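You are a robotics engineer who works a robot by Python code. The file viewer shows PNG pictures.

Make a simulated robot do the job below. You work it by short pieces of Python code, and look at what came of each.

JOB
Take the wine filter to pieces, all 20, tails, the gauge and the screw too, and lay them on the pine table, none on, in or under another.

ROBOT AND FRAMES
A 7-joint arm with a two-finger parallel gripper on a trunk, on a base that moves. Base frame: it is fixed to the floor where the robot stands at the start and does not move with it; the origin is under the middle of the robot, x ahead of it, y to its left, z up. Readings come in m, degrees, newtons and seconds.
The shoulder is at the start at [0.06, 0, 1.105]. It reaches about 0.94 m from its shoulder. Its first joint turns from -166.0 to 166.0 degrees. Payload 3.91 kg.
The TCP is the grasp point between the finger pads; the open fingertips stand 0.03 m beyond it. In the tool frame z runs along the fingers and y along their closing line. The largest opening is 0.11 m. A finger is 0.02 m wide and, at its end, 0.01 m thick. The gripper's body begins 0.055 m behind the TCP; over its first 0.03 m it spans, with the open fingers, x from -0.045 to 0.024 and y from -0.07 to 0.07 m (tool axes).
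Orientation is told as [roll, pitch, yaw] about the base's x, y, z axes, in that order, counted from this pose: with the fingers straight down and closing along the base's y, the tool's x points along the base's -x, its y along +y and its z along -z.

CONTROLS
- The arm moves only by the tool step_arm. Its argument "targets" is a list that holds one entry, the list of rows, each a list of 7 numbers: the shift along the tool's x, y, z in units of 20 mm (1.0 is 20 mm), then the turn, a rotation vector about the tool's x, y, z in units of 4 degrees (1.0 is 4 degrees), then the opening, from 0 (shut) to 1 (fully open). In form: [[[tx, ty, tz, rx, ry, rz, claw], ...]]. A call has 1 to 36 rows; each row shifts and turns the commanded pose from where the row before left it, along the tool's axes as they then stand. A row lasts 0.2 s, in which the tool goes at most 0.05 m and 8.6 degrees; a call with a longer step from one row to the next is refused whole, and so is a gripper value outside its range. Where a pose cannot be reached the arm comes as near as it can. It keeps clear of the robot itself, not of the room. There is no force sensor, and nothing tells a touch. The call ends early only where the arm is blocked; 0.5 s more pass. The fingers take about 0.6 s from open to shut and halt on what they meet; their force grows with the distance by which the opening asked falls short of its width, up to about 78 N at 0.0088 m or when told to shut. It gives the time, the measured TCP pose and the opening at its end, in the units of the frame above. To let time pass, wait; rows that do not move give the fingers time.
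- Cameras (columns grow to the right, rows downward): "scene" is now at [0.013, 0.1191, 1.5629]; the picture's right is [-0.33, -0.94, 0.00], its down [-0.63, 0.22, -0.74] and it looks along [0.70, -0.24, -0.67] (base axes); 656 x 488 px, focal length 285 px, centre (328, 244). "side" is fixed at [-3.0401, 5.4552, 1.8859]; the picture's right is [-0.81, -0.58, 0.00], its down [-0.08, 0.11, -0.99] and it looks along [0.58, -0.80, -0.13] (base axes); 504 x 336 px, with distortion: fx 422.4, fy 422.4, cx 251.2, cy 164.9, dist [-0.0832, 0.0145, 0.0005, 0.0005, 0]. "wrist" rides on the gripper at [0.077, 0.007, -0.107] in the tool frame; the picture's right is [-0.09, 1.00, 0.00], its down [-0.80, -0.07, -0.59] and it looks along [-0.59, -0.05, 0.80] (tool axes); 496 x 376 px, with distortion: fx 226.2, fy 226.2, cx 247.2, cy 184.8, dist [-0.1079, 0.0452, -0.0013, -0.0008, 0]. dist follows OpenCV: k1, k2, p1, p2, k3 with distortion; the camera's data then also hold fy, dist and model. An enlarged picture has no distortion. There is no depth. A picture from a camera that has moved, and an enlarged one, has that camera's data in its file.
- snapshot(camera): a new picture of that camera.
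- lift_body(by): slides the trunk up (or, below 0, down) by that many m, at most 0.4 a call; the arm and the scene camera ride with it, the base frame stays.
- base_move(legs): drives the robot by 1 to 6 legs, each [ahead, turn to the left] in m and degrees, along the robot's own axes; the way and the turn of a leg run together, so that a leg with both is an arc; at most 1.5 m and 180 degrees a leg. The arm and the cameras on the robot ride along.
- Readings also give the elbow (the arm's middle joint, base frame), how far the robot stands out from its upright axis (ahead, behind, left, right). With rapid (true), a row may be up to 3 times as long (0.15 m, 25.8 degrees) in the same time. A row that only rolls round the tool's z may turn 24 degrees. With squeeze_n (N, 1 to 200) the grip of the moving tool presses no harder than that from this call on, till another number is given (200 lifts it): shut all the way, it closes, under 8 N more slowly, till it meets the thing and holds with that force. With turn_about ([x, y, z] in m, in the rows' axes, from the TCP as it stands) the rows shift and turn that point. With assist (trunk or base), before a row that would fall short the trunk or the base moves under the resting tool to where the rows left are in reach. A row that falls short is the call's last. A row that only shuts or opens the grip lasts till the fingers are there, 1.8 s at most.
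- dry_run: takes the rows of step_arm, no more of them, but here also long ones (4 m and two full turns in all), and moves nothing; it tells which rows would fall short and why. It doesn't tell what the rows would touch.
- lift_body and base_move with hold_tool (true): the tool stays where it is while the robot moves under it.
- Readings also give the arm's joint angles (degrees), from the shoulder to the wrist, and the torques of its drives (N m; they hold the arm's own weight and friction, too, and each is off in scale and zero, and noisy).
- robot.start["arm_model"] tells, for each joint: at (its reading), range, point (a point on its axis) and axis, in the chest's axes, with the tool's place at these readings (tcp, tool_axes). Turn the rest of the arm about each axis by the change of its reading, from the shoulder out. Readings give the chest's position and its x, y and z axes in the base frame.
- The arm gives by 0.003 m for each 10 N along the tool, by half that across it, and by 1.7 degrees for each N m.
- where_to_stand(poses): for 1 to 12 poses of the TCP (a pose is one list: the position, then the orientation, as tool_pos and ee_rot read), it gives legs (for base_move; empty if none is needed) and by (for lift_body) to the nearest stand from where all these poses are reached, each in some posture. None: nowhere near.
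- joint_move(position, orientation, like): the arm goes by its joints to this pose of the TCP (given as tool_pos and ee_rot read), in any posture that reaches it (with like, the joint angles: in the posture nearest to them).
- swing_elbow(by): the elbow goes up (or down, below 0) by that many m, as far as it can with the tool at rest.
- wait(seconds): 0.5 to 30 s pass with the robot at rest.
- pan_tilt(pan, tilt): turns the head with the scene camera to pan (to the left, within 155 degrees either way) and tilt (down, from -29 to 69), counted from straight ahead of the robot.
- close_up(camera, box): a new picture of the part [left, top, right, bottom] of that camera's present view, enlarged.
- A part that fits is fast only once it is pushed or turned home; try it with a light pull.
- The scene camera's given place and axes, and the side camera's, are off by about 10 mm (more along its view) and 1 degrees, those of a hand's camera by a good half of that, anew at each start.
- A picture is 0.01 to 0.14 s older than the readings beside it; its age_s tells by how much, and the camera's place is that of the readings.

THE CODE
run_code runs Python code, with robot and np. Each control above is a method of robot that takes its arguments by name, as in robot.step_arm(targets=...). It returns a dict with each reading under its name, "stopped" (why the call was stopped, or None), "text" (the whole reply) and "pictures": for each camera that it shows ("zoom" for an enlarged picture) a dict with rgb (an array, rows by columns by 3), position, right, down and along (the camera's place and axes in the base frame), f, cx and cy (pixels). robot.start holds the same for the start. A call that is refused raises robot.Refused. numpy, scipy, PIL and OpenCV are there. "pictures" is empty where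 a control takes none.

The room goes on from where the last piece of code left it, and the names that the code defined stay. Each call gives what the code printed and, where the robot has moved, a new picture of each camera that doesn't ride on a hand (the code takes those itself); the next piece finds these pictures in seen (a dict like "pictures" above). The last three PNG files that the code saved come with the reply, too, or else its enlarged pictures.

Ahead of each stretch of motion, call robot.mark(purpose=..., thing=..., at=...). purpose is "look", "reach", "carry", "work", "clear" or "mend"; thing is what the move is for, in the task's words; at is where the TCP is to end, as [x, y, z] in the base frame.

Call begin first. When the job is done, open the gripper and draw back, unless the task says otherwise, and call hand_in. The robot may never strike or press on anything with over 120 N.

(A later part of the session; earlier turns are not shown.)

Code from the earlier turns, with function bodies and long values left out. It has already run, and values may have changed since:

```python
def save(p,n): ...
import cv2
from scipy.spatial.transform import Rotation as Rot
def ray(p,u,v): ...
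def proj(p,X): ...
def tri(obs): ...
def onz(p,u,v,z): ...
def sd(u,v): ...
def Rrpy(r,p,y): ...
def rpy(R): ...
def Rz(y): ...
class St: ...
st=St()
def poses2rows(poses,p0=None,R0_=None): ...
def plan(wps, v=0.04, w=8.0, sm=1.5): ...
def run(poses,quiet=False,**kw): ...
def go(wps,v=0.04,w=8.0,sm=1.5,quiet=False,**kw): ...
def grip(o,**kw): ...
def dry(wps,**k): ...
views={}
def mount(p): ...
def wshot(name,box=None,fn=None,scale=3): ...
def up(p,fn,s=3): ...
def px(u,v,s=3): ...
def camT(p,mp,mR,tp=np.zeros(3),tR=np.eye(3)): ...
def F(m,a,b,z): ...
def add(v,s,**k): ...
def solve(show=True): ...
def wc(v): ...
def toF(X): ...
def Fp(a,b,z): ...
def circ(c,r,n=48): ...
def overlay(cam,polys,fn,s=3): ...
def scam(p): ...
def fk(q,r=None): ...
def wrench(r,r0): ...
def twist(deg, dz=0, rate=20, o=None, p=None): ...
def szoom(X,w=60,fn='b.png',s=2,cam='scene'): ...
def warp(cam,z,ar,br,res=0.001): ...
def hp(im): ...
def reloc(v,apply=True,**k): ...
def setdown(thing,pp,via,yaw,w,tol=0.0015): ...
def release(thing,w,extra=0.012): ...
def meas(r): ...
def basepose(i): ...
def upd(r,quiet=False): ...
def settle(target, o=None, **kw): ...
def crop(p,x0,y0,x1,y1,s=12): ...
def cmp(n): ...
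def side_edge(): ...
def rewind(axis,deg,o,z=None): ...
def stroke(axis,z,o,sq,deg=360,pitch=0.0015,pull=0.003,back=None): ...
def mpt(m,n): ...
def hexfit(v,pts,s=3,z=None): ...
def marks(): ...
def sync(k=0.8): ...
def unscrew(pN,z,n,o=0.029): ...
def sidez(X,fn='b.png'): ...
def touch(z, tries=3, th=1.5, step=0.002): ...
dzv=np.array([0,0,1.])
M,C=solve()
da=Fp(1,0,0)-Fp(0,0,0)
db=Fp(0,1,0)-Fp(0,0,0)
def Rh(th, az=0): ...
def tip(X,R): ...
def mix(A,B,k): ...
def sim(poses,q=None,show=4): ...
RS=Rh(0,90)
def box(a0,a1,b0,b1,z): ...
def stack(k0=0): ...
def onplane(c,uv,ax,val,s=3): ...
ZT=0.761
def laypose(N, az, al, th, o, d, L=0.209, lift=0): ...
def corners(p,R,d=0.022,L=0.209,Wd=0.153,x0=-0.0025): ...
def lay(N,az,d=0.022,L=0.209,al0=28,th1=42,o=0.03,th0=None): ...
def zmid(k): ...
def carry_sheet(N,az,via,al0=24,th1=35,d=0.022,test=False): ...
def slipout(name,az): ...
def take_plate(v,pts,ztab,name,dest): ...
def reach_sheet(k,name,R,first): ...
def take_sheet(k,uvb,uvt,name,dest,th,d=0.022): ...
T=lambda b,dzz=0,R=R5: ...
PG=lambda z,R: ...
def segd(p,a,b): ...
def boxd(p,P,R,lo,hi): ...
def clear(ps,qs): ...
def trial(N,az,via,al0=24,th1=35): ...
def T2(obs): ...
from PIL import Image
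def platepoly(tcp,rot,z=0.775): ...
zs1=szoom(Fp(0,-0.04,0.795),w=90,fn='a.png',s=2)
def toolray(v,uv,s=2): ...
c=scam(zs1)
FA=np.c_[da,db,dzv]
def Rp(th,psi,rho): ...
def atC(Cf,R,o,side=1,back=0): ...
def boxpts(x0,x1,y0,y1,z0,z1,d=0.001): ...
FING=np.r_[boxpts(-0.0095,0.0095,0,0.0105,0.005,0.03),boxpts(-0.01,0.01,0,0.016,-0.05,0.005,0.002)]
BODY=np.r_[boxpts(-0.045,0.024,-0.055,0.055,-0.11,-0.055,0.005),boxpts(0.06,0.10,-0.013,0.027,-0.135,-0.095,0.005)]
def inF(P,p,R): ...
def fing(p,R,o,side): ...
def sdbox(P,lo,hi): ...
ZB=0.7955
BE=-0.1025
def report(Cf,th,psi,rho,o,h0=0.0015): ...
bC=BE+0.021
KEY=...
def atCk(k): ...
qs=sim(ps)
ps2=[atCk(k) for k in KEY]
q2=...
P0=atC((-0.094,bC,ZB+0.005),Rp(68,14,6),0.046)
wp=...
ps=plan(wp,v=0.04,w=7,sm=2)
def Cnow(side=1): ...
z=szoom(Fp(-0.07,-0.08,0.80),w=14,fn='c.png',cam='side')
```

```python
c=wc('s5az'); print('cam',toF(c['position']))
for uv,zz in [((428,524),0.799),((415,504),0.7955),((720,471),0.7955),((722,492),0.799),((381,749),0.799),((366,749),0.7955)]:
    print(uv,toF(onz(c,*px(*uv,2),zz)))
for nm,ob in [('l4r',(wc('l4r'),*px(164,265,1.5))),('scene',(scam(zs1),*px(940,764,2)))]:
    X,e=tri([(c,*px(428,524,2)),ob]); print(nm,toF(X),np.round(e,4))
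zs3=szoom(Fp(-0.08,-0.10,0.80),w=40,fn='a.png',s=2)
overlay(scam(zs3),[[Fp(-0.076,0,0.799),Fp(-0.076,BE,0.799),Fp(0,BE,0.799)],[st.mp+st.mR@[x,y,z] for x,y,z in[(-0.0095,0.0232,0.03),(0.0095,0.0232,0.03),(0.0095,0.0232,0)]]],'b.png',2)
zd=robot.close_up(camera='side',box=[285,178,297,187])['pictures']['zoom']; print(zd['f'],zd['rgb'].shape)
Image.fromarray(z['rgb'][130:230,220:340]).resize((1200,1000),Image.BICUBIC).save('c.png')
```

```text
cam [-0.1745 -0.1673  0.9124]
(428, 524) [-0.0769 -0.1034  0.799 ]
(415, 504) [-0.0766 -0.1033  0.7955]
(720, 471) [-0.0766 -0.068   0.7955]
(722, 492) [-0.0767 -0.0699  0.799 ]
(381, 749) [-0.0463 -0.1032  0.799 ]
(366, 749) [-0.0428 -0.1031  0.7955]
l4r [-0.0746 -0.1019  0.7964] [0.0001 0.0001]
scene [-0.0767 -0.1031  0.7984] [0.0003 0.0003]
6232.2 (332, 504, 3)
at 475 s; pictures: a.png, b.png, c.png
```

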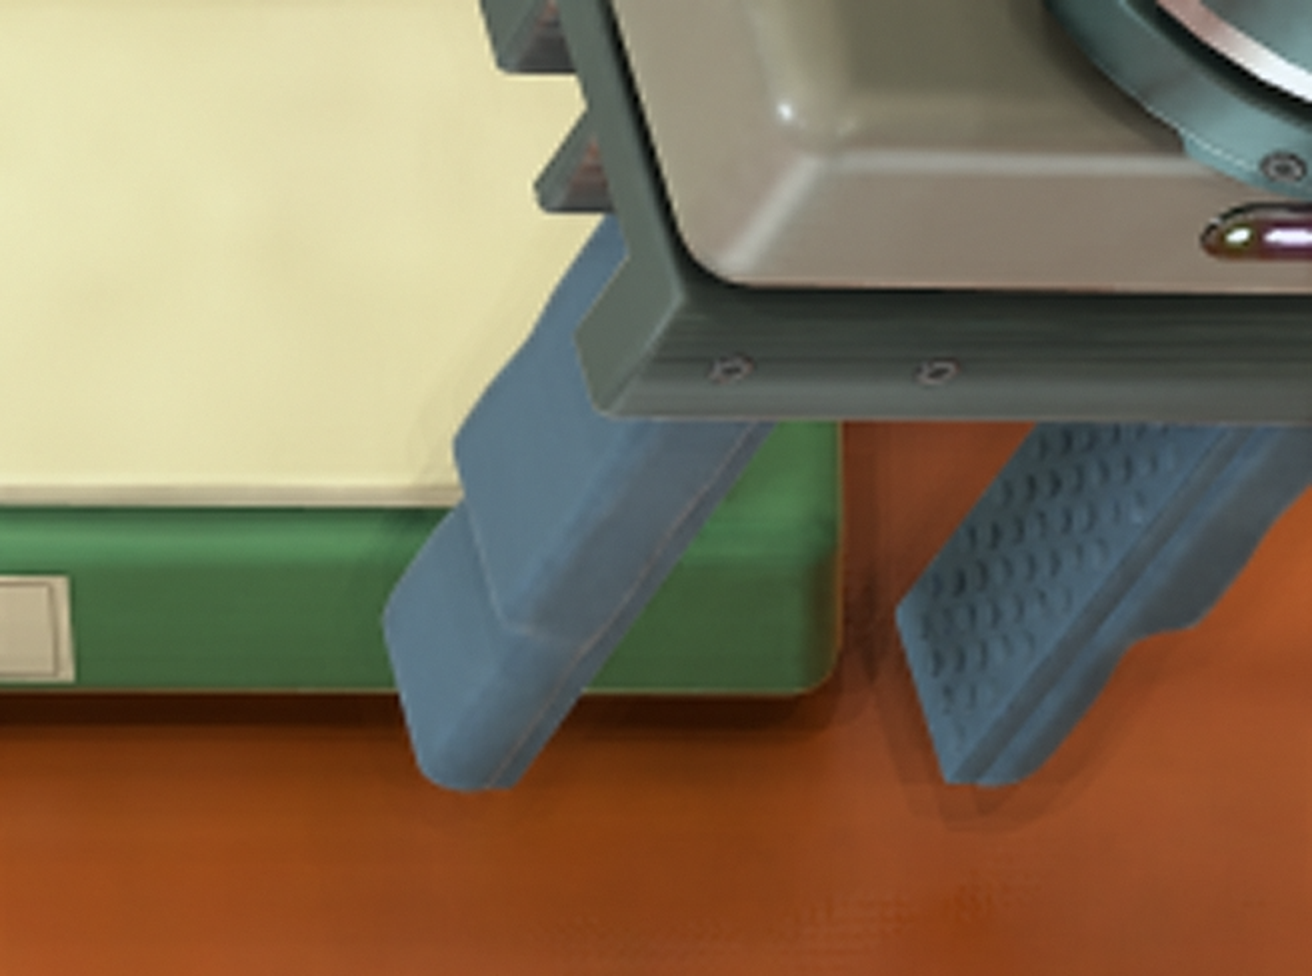

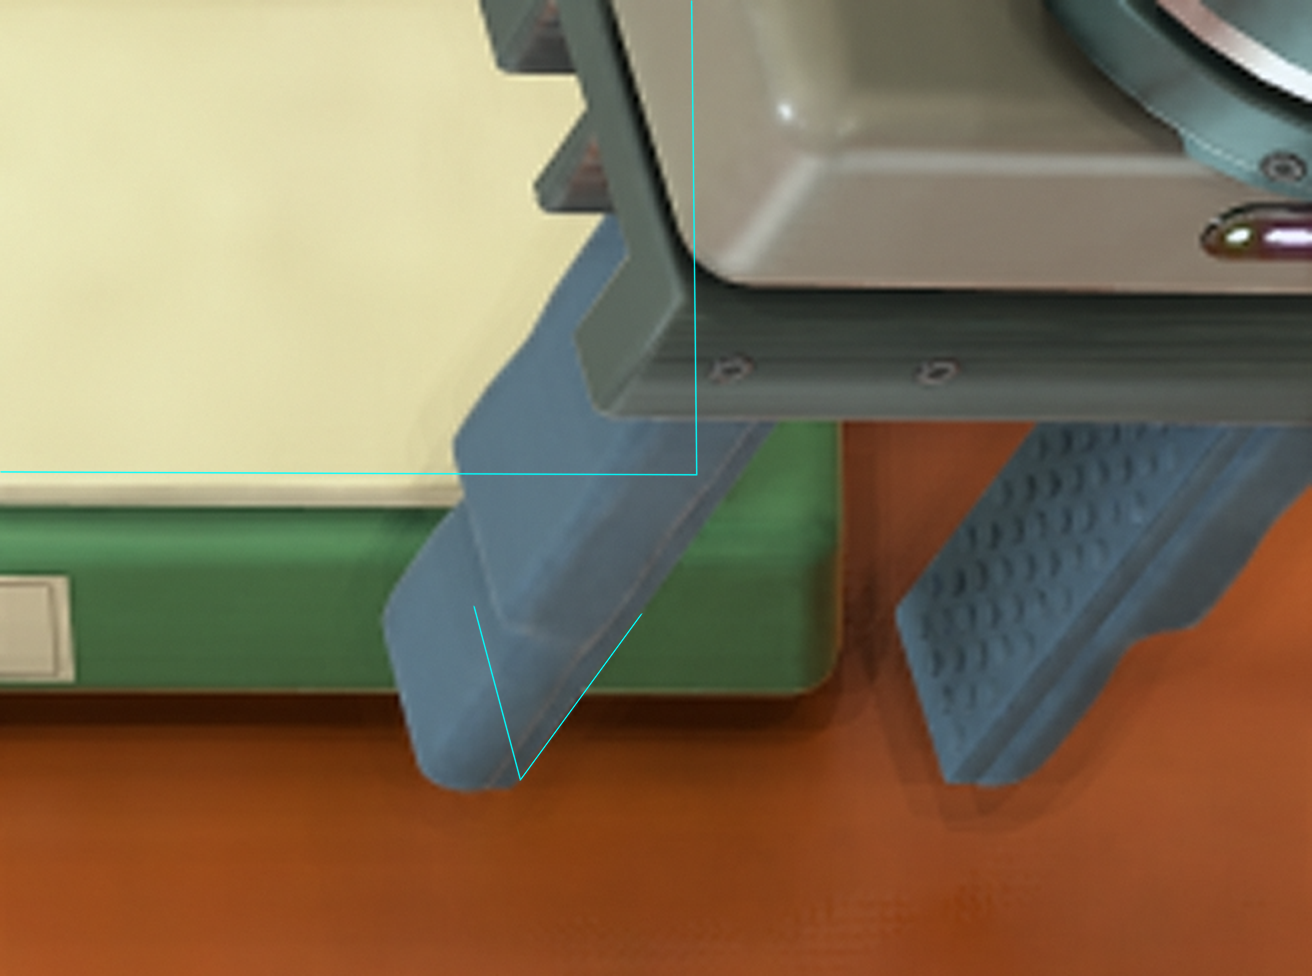

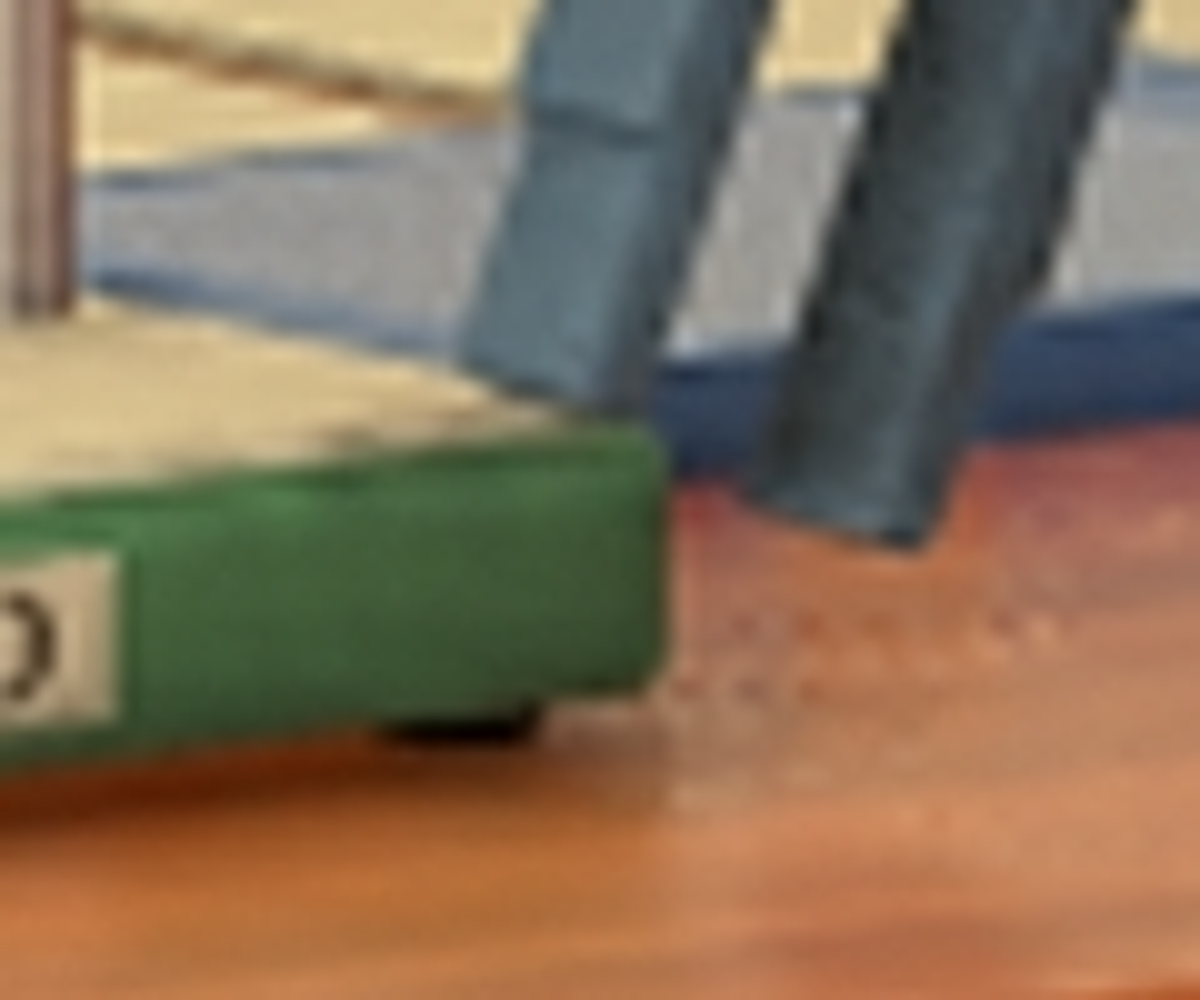

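```python
zd=szoom(Fp(-0.08,-0.10,0.80),w=10,fn='a.png',s=2,cam='side')
acc=[]
for i in range(6):
    p=robot.snapshot(camera='side')['pictures']['side']; u,v=proj(p,Fp(-0.08,-0.10,0.80))[0]
    if i==0: box=[int(u-0.2-40),int(v-1.45-27),int(u-0.2+44),int(v-1.45+29)]
    zd=robot.close_up(camera='side',box=box)['pictures']['zoom']; acc.append(zd['rgb'].astype(float))
im=np.mean(acc,0); print(zd['f'])
o_=st.r['opening']/2
def T_(x,y,z): return st.mp+st.mR@[x,y,z]
polys=[[T_(-0.0095,s_*(o_+0.01),0.005),T_(-0.0095,s_*(o_+0.01),0.03),T_(0.0095,s_*(o_+0.01),0.03),T_(0.0095,s_*o_,0.03),T_(-0.0095,s_*o_,0.03),T_(-0.0095,s_*o_,0.0)] for s_ in(1,-1)]
polys+=[[T_(0.0095,s_*o_,0.03),T_(0.0095,s_*o_,0)] for s_ in(1,-1)]
polys+=[[Fp(-0.0766,0.0,zz),Fp(-0.0766,-0.1033,zz),Fp(0.02,-0.1033,zz)] for zz in(0.799,0.7955)]
cu=proj(zd,T_(0.0095,-o_,0.03))[0]; print(cu)
def drawov(off,fn):
    x0,y0=int(cu[0]+off[0]-38),int(cu[1]+off[1]-30); S=22
    I=np.array(Image.fromarray(im[y0:y0+42,x0:x0+52].astype(np.uint8)).resize((52*S,42*S),Image.BICUBIC))
    for P in polys:
        uv=(proj(zd,np.array(P))+off-[x0,y0]+0.5)*S-0.5; cv2.polylines(I,[np.round(uv*16).astype(np.int32)],False,(255,0,255),1,cv2.LINE_AA,4)
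    Image.fromarray(I).save(fn)
drawov(np.array([-1.2,-8.7]),'b.png')
```

```text
2496.7
[256.7552 179.3887]
at 475 s; pictures: a.png, b.png
```

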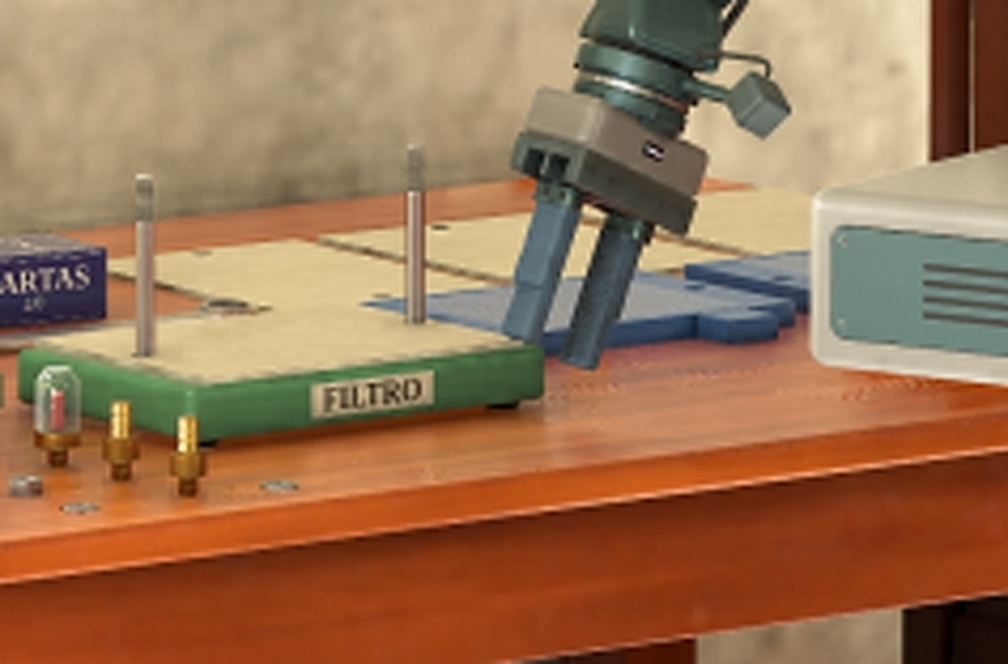

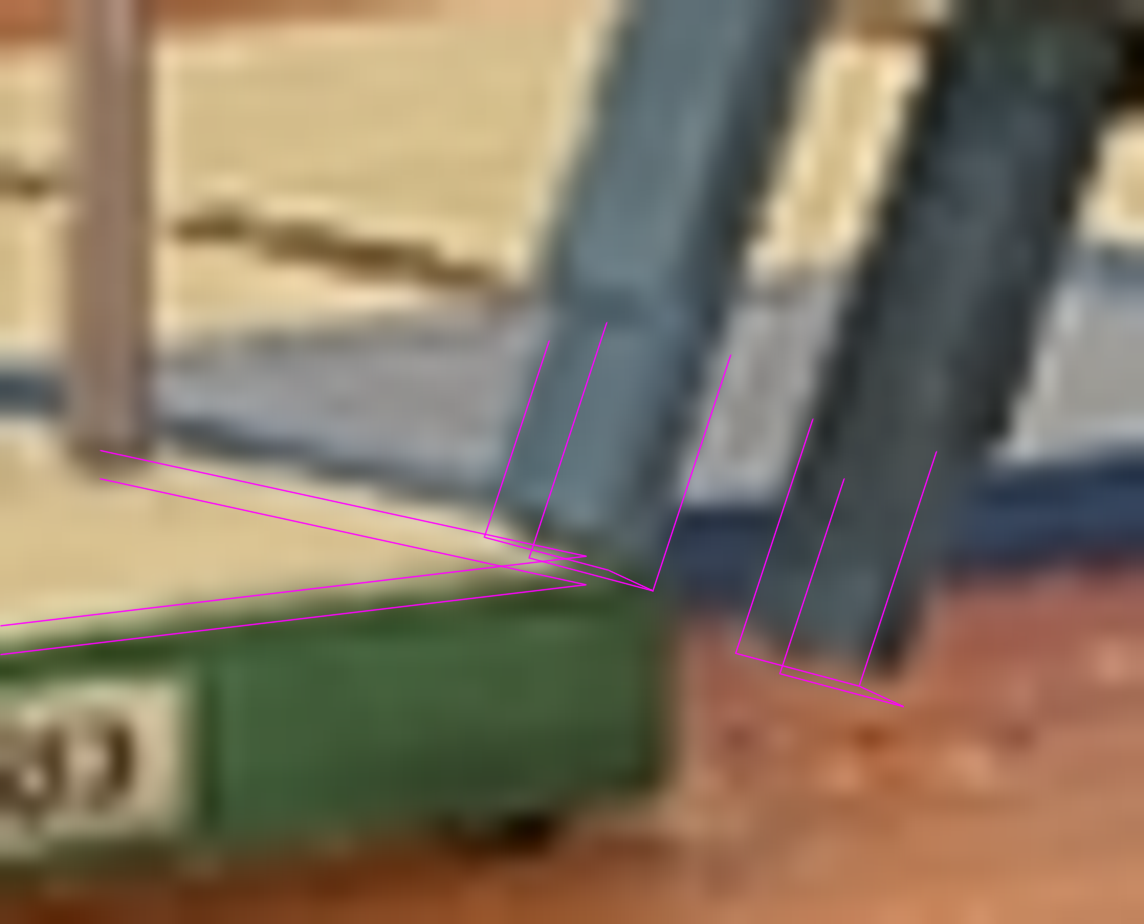

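```python
BE=-0.1033; bC=-0.0825
Pt=atC((-0.0772,bC,0.7962),st.R,0.0464)
robot.mark(purpose='reach',thing='fifth sheet',at=list(Pt[0]))
e=st.mp-st.p; rfree=st.r
go([(Pt[0]-e*0.9-da*0.004+dzv*0.001,None,None,0.006),(Pt[0]-e*0.9,None,None,0.003)],sm=1)
print(Cnow(),Cnow(-1),wrench(st.r,rfree))
p=wshot('s5b',box=[230,135,300,188])
c=wc('s5b'); o_=st.r['opening']/2
overlay(c,[[T_(0.0095,o_,0.03),T_(-0.0095,o_,0.03),T_(-0.0095,o_,0.02)]]+[[Fp(-0.0766,-0.06,zz),Fp(-0.0766,BE,zz),Fp(-0.06,BE,zz)] for zz in(0.799,0.7955)],'b.png',2); up(p,'a.png',2)
```

```text
t 476.7 F [-0.0796 -0.1186  0.8136] rot [22.0, -5.9, -5.1] open 0.0463 err [ 0.2 -1.   2. ] [0.  0.1 0.1] 
   q [41.1, 52.8, 26.1, 114.2, 7.0, 18.1, -27.0] tau [1.21, -18.44, 4.72, -4.76, 0.25, 0.12, -0.01] 
[-0.0765 -0.0841  0.7956] [-0.0643 -0.1253  0.7783] [ 0.65 -0.77 -0.93  0.21 -0.02  0.09]
at 477 s; pictures: scene, side, b.png, a.png
```

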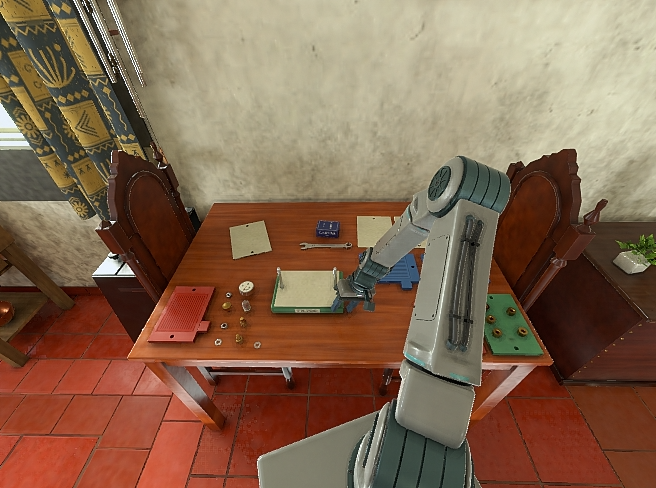

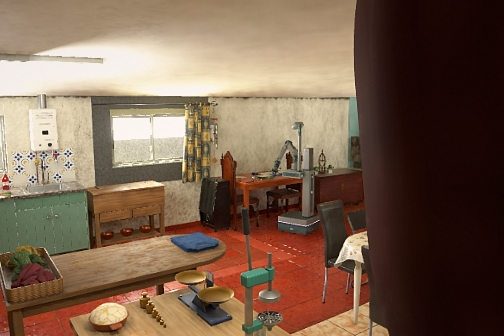

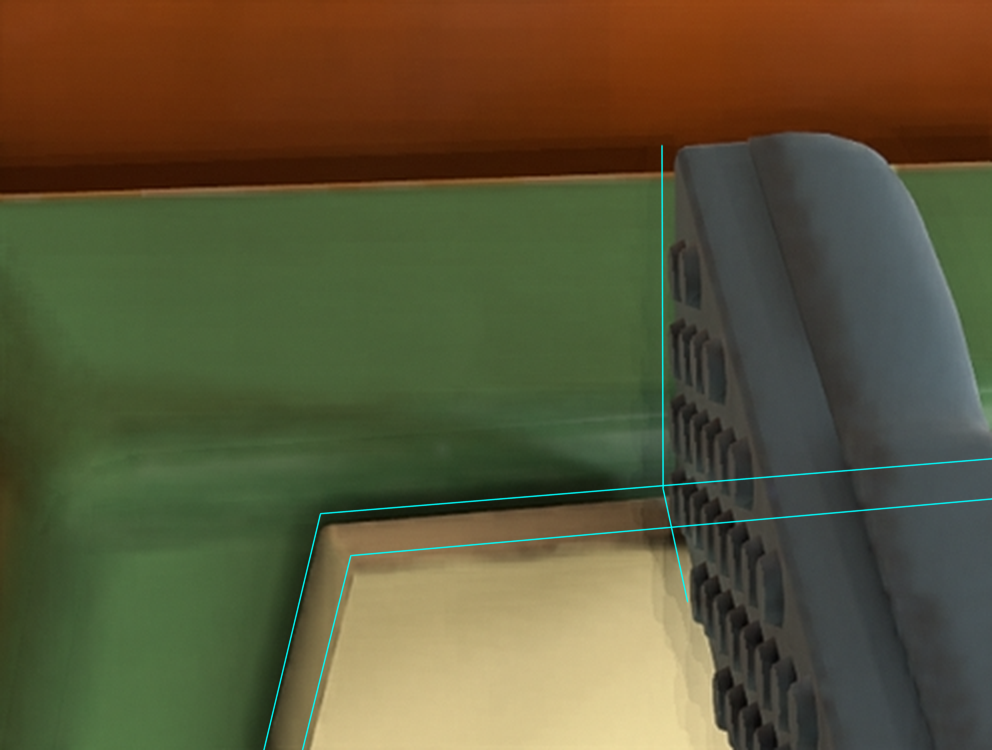

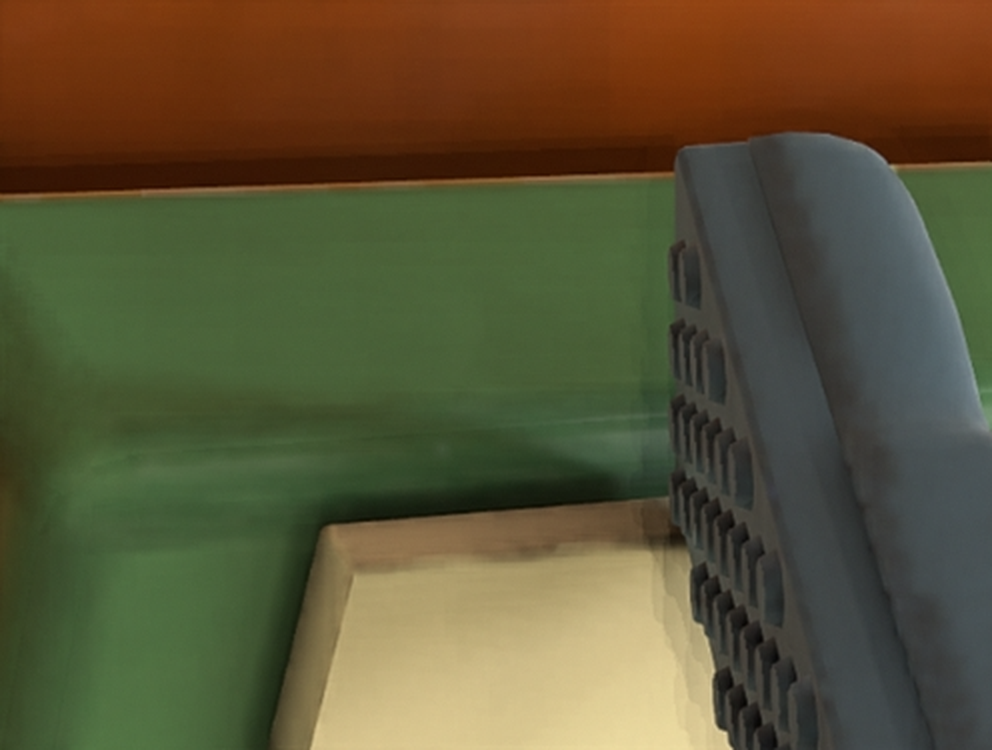

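```python
robot.mark(purpose='work',thing='fifth sheet',at=list(st.p+da*0.012+dzv*0.03))
go([(st.p+da*0.0035+dzv*0.0012+db*0.001,None,None,0.0015)],sm=1)
print(Cnow(),Cnow(-1),wrench(st.r,rfree))
p=wshot('s5c',box=[215,135,300,199])
c=wc('s5c'); o_=st.r['opening']/2
overlay(c,[[T_(0.0095,o_,0.03),T_(-0.0095,o_,0.03),T_(-0.0095,o_,0.02)]]+[[Fp(-0.0766,-0.06,zz),Fp(-0.0766,BE,zz),Fp(-0.06,BE,zz)] for zz in(0.799,0.7955)],'b.png',2); up(p,'a.png',2)
zs4=szoom(Fp(-0.02,-0.08,0.80),w=90,fn='c.png',s=2)
```

```text
t 477.6 F [-0.0787 -0.1184  0.8143] rot [22.1, -5.7, -4.9] open 0.0463 err [-2.5 -0.9  1.5] [0.1 0.3 0.3] 
   q [40.8, 52.8, 26.0, 113.8, 7.0, 18.7, -26.9] tau [1.67, -20.0, 5.47, -7.02, 0.46, -0.62, 0.08] 
[-0.0758 -0.0838  0.7963] [-0.0635 -0.125   0.779 ] [ 4.43 -2.    0.71  0.44 -0.08  0.01]
at 478 s; pictures: scene, side, b.png, a.png, c.png
```

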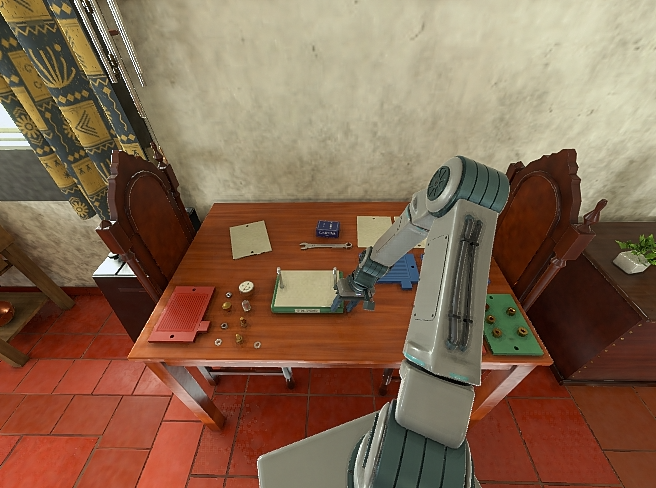

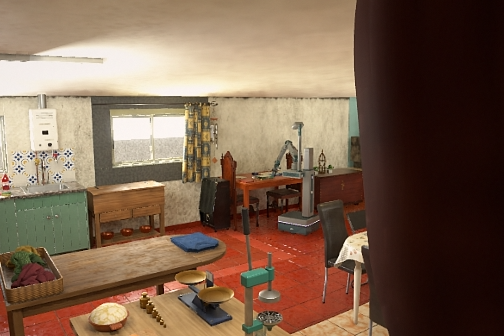

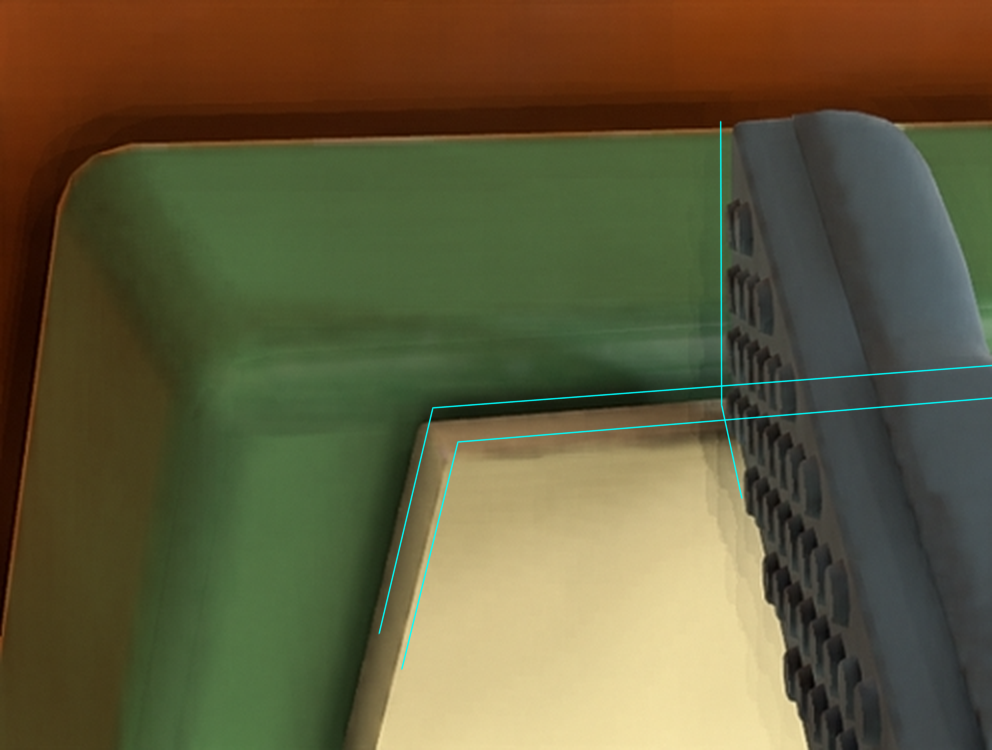

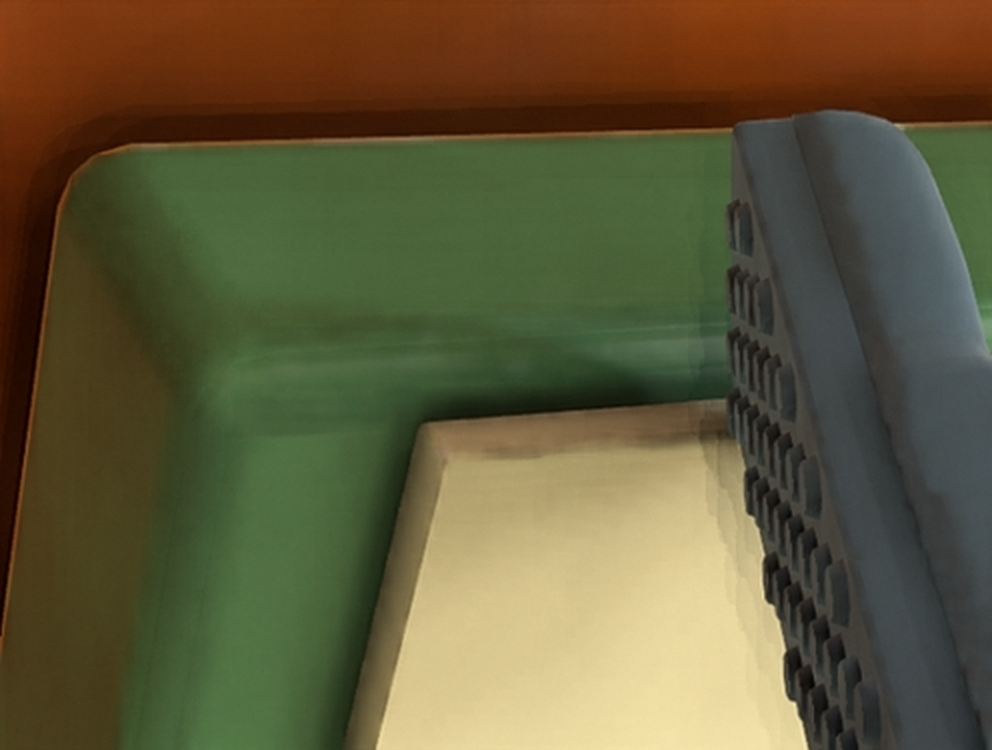

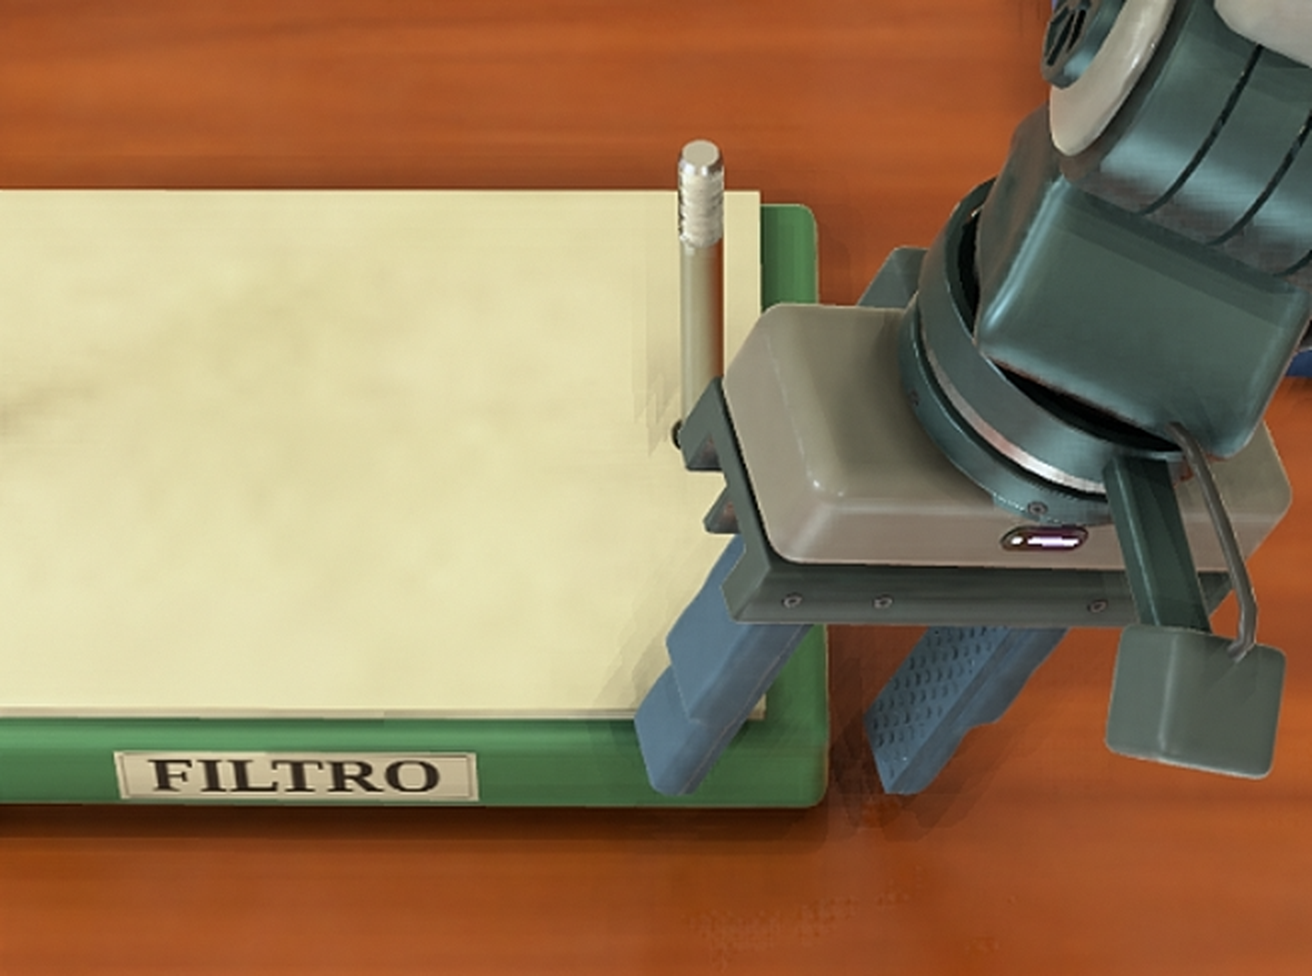

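```python
def Ccmd(side=1): return toF(st.p+st.R@np.array([-0.0095,side*st.o/2,0.03]))
C0=Ccmd(); print(C0,st.o)
K1=[(0.0006,0.002,68,14.3,6),(0.0012,0.0055,68,15.5,6.3),(0.0018,0.0095,68,17.5,6.8),(0.0024,0.0135,68,19.5,7.4),(0.003,0.0175,68,21.5,8),(0.0034,0.0205,68,23,8.5),(0.0036,0.022,68,23.5,8.7)]
run([atC(C0+[a_,0,h_],Rp(th,psi,rho),st.o) for a_,h_,th,psi,rho in K1])
print(Cnow(),Cnow(-1),wrench(st.r,rfree))
p=wshot('s5d',box=[185,120,315,218],fn='a.png',scale=2)
z=szoom(Fp(-0.05,-0.06,0.81),w=14,fn='b.png',cam='side')
zs5=szoom(Fp(-0.02,-0.08,0.80),w=90,fn='c.png',s=2)
```

```text
[-0.0733 -0.0823  0.7948] 0.046
t 479.3 F [-0.0722 -0.1189  0.8345] rot [22.4, -7.9, 4.9] open 0.0463 err [-4.5 -0.4  0.2] [0.3 0.8 0.6] 
   q [42.5, 51.7, 28.4, 111.7, 3.2, 24.5, -32.7] tau [1.03, -22.05, 7.76, -11.7, 1.21, -2.18, 0.27] 
[-0.0746 -0.084   0.8171] [-0.0549 -0.1221  0.7996] [15.25 -2.37  2.1   0.94  0.26 -0.02]
at 479 s; pictures: scene, side, a.png, b.png, c.png
```

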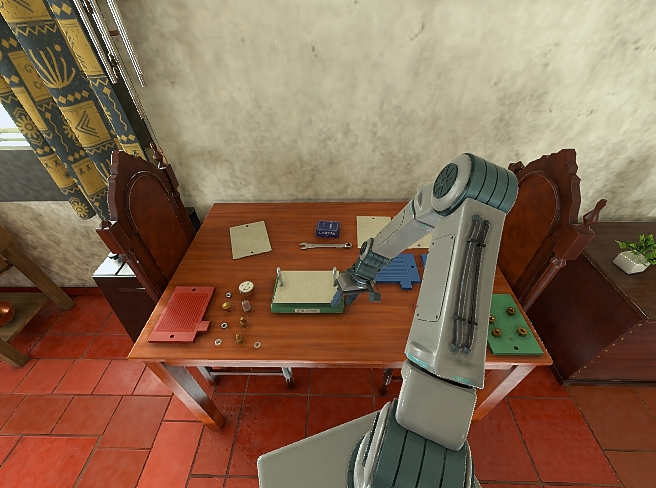

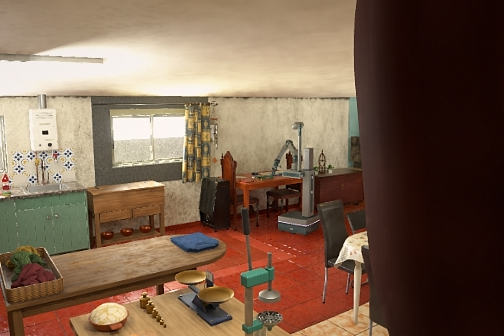

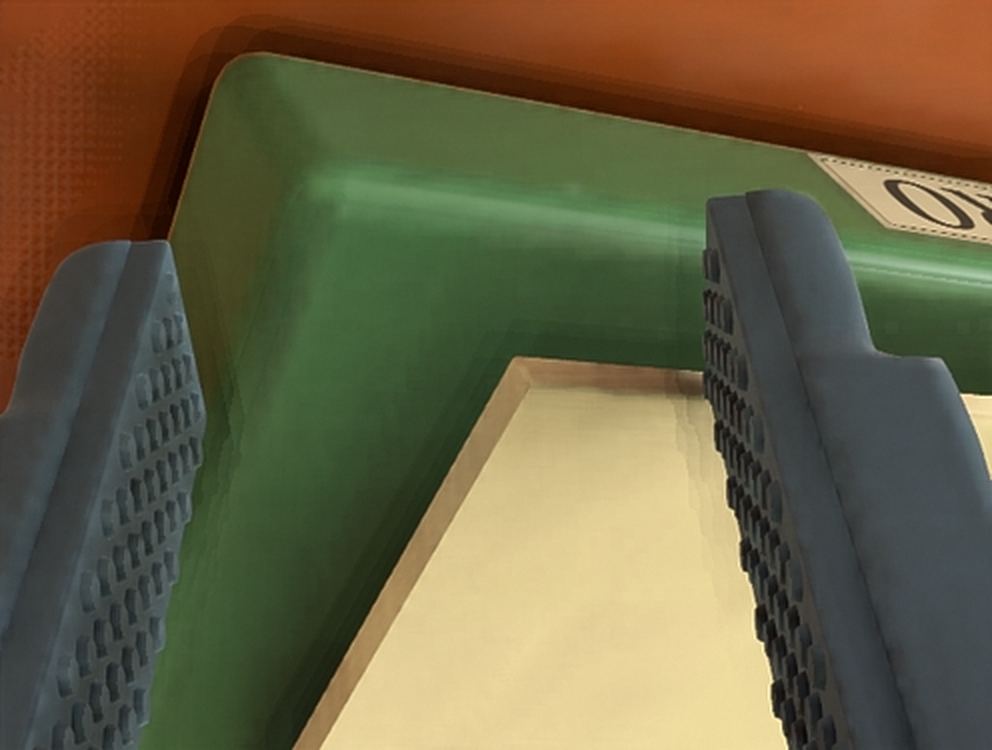

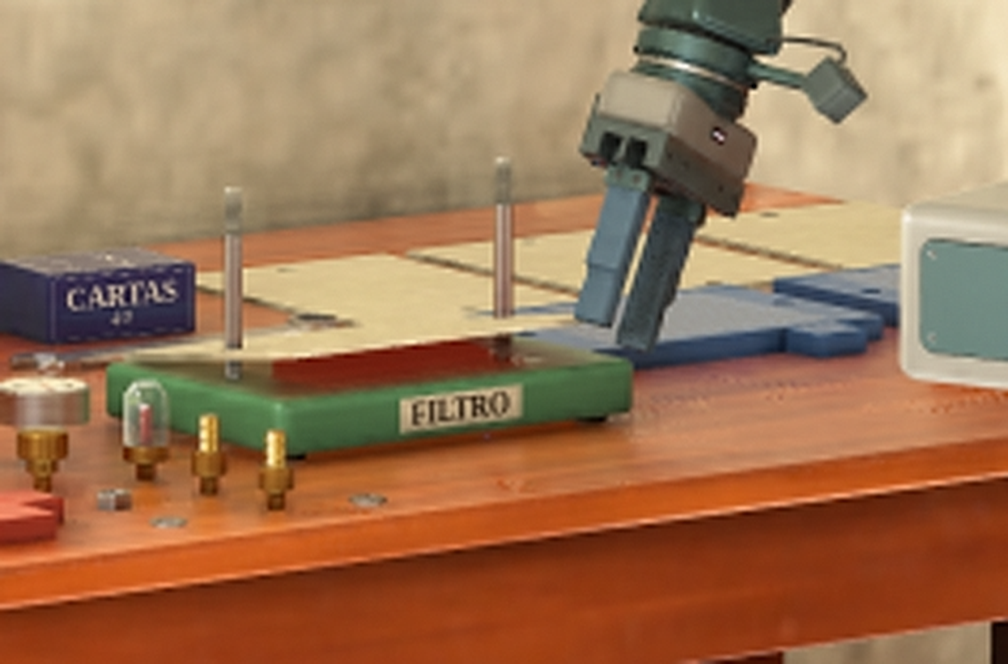

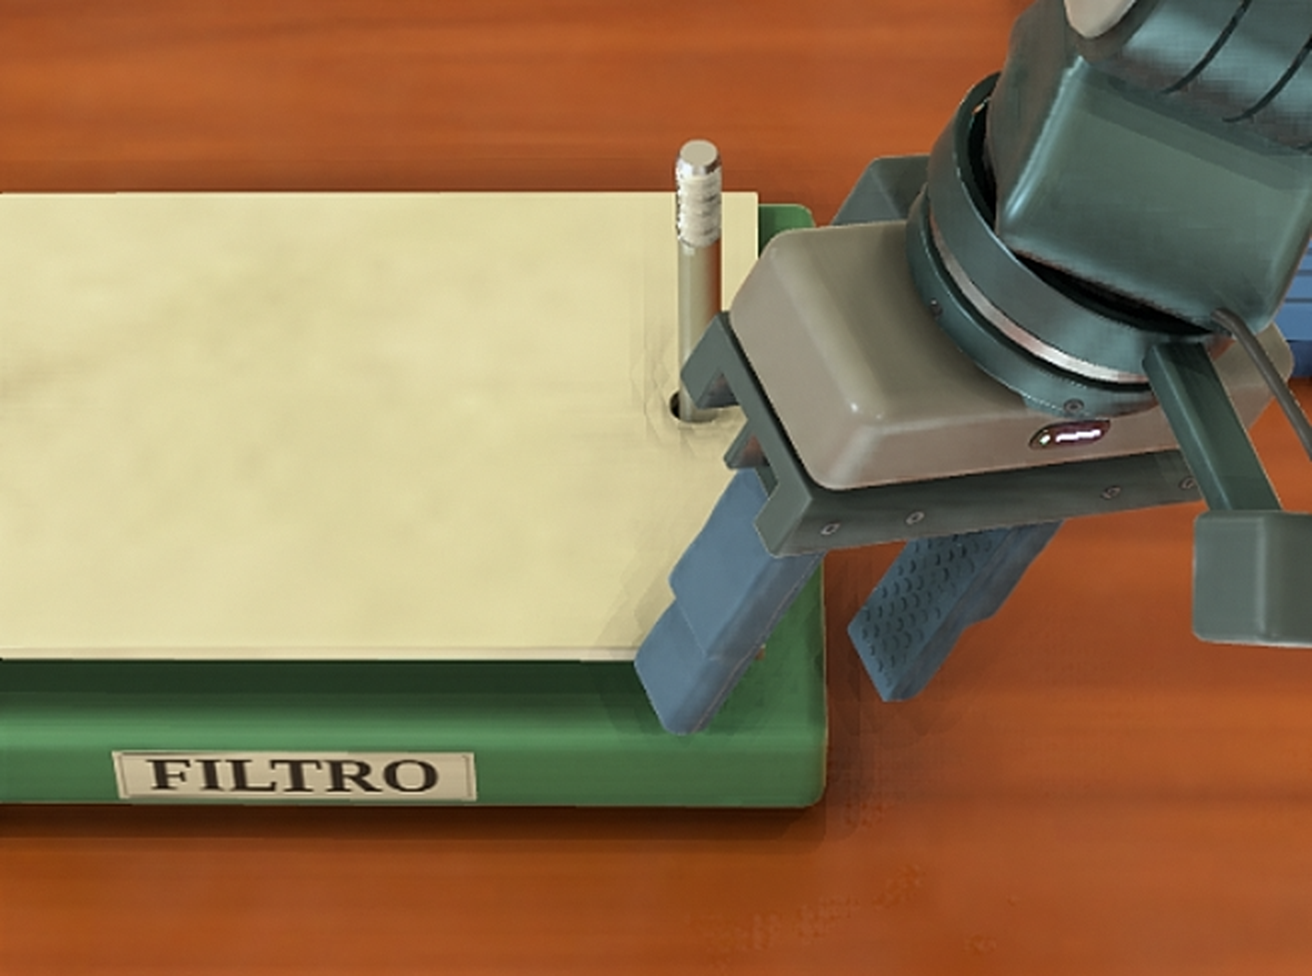

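```python
C1=Ccmd(); Cm=Cnow()
K2=[(0.002,67,24.5,9,0.0425),(0.0038,65.5,26,9.7,0.0385),(0.0055,63,27.5,10.5,0.034),(0.007,59.5,29,12,0.0295),(0.0083,55,30,14,0.025),(0.0093,50,30,16,0.0208)]
for h_,th,psi,rho,o in K2: report(Cm+[0,0,h_],th,psi,rho,o,h0=0.0005)
ps=[atC(C1+[0,0,h_],Rp(th,psi,rho),o) for h_,th,psi,rho,o in K2]
os_=[st.o]+[p[2] for p in ps]; ps=ps+[ps[-1]]; ps=[(p[0],p[1],o) for p,o in zip(ps,os_)]   # the fingers answer a row sooner than the arm
robot.mark(purpose='work',thing='fifth sheet',at=list(ps[-1][0]))
run(ps,squeeze_n=15)
print(Cnow(),Cnow(-1),wrench(st.r,rfree))
p=wshot('s5e',box=[185,120,315,218],fn='a.png',scale=2)
z=szoom(Fp(-0.05,-0.06,0.81),w=14,fn='b.png',cam='side')
zs6=szoom(Fp(-0.02,-0.08,0.80),w=90,fn='c.png',s=2)
```

```text
al 8.7 o 42| U-base 22.4 L-base 6.3 L-table 34.6 L-sheet 19.3 U-sheet -0.00| Ltip in a 20.8 b -15.3 z -12.9| lean y -57 shaft -7| rod 38
al 9.3 o 38| U-base 24.0 L-base 6.4 L-table 36.6 L-sheet 15.3 U-sheet -0.00| Ltip in a 20.1 b -11.0 z -12.1| lean y -58 shaft -7| rod 38
al 10.0 o 34| U-base 25.5 L-base 6.1 L-table 38.2 L-sheet 11.1 U-sheet -0.00| Ltip in a 18.9 b -6.3 z -11.6| lean y -57 shaft -6| rod 38
al 10.6 o 30| U-base 26.6 L-base 5.2 L-table 39.2 L-sheet 7.2 U-sheet -0.00| Ltip in a 17.5 b -1.5 z -11.1| lean y -56 shaft -5| rod 39
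al 11.1 o 25| U-base 27.3 L-base 5.5 L-table 40.0 L-sheet 3.7 U-sheet -0.00| Ltip in a 15.7 b 3.3 z -10.6| lean y -55 shaft -3| rod 40
al 11.4 o 21| U-base 27.6 L-base 6.3 L-table 40.8 L-sheet 1.1 U-sheet -0.00| Ltip in a 13.5 b 7.3 z -9.9| lean y -52 shaft -1| rod 43
t 481.5 F [-0.0668 -0.1156  0.8395] rot [40.1, -15.8, 10.5] open 0.0198 err [ 0.1 -3.1  0.4] [ 0.1  0.2 -0.3] 
   q [56.9, 63.6, 41.4, 104.7, 4.1, 37.4, -49.3] tau [-0.93, -19.4, 9.47, -3.03, 1.1, 0.73, -0.02] 
[-0.0683 -0.0855  0.8262] [-0.0578 -0.0969  0.8139] [-1.28  6.05  6.83 -0.2  -0.52 -0.37]
at 482 s; pictures: scene, side, a.png, b.png, c.png
```

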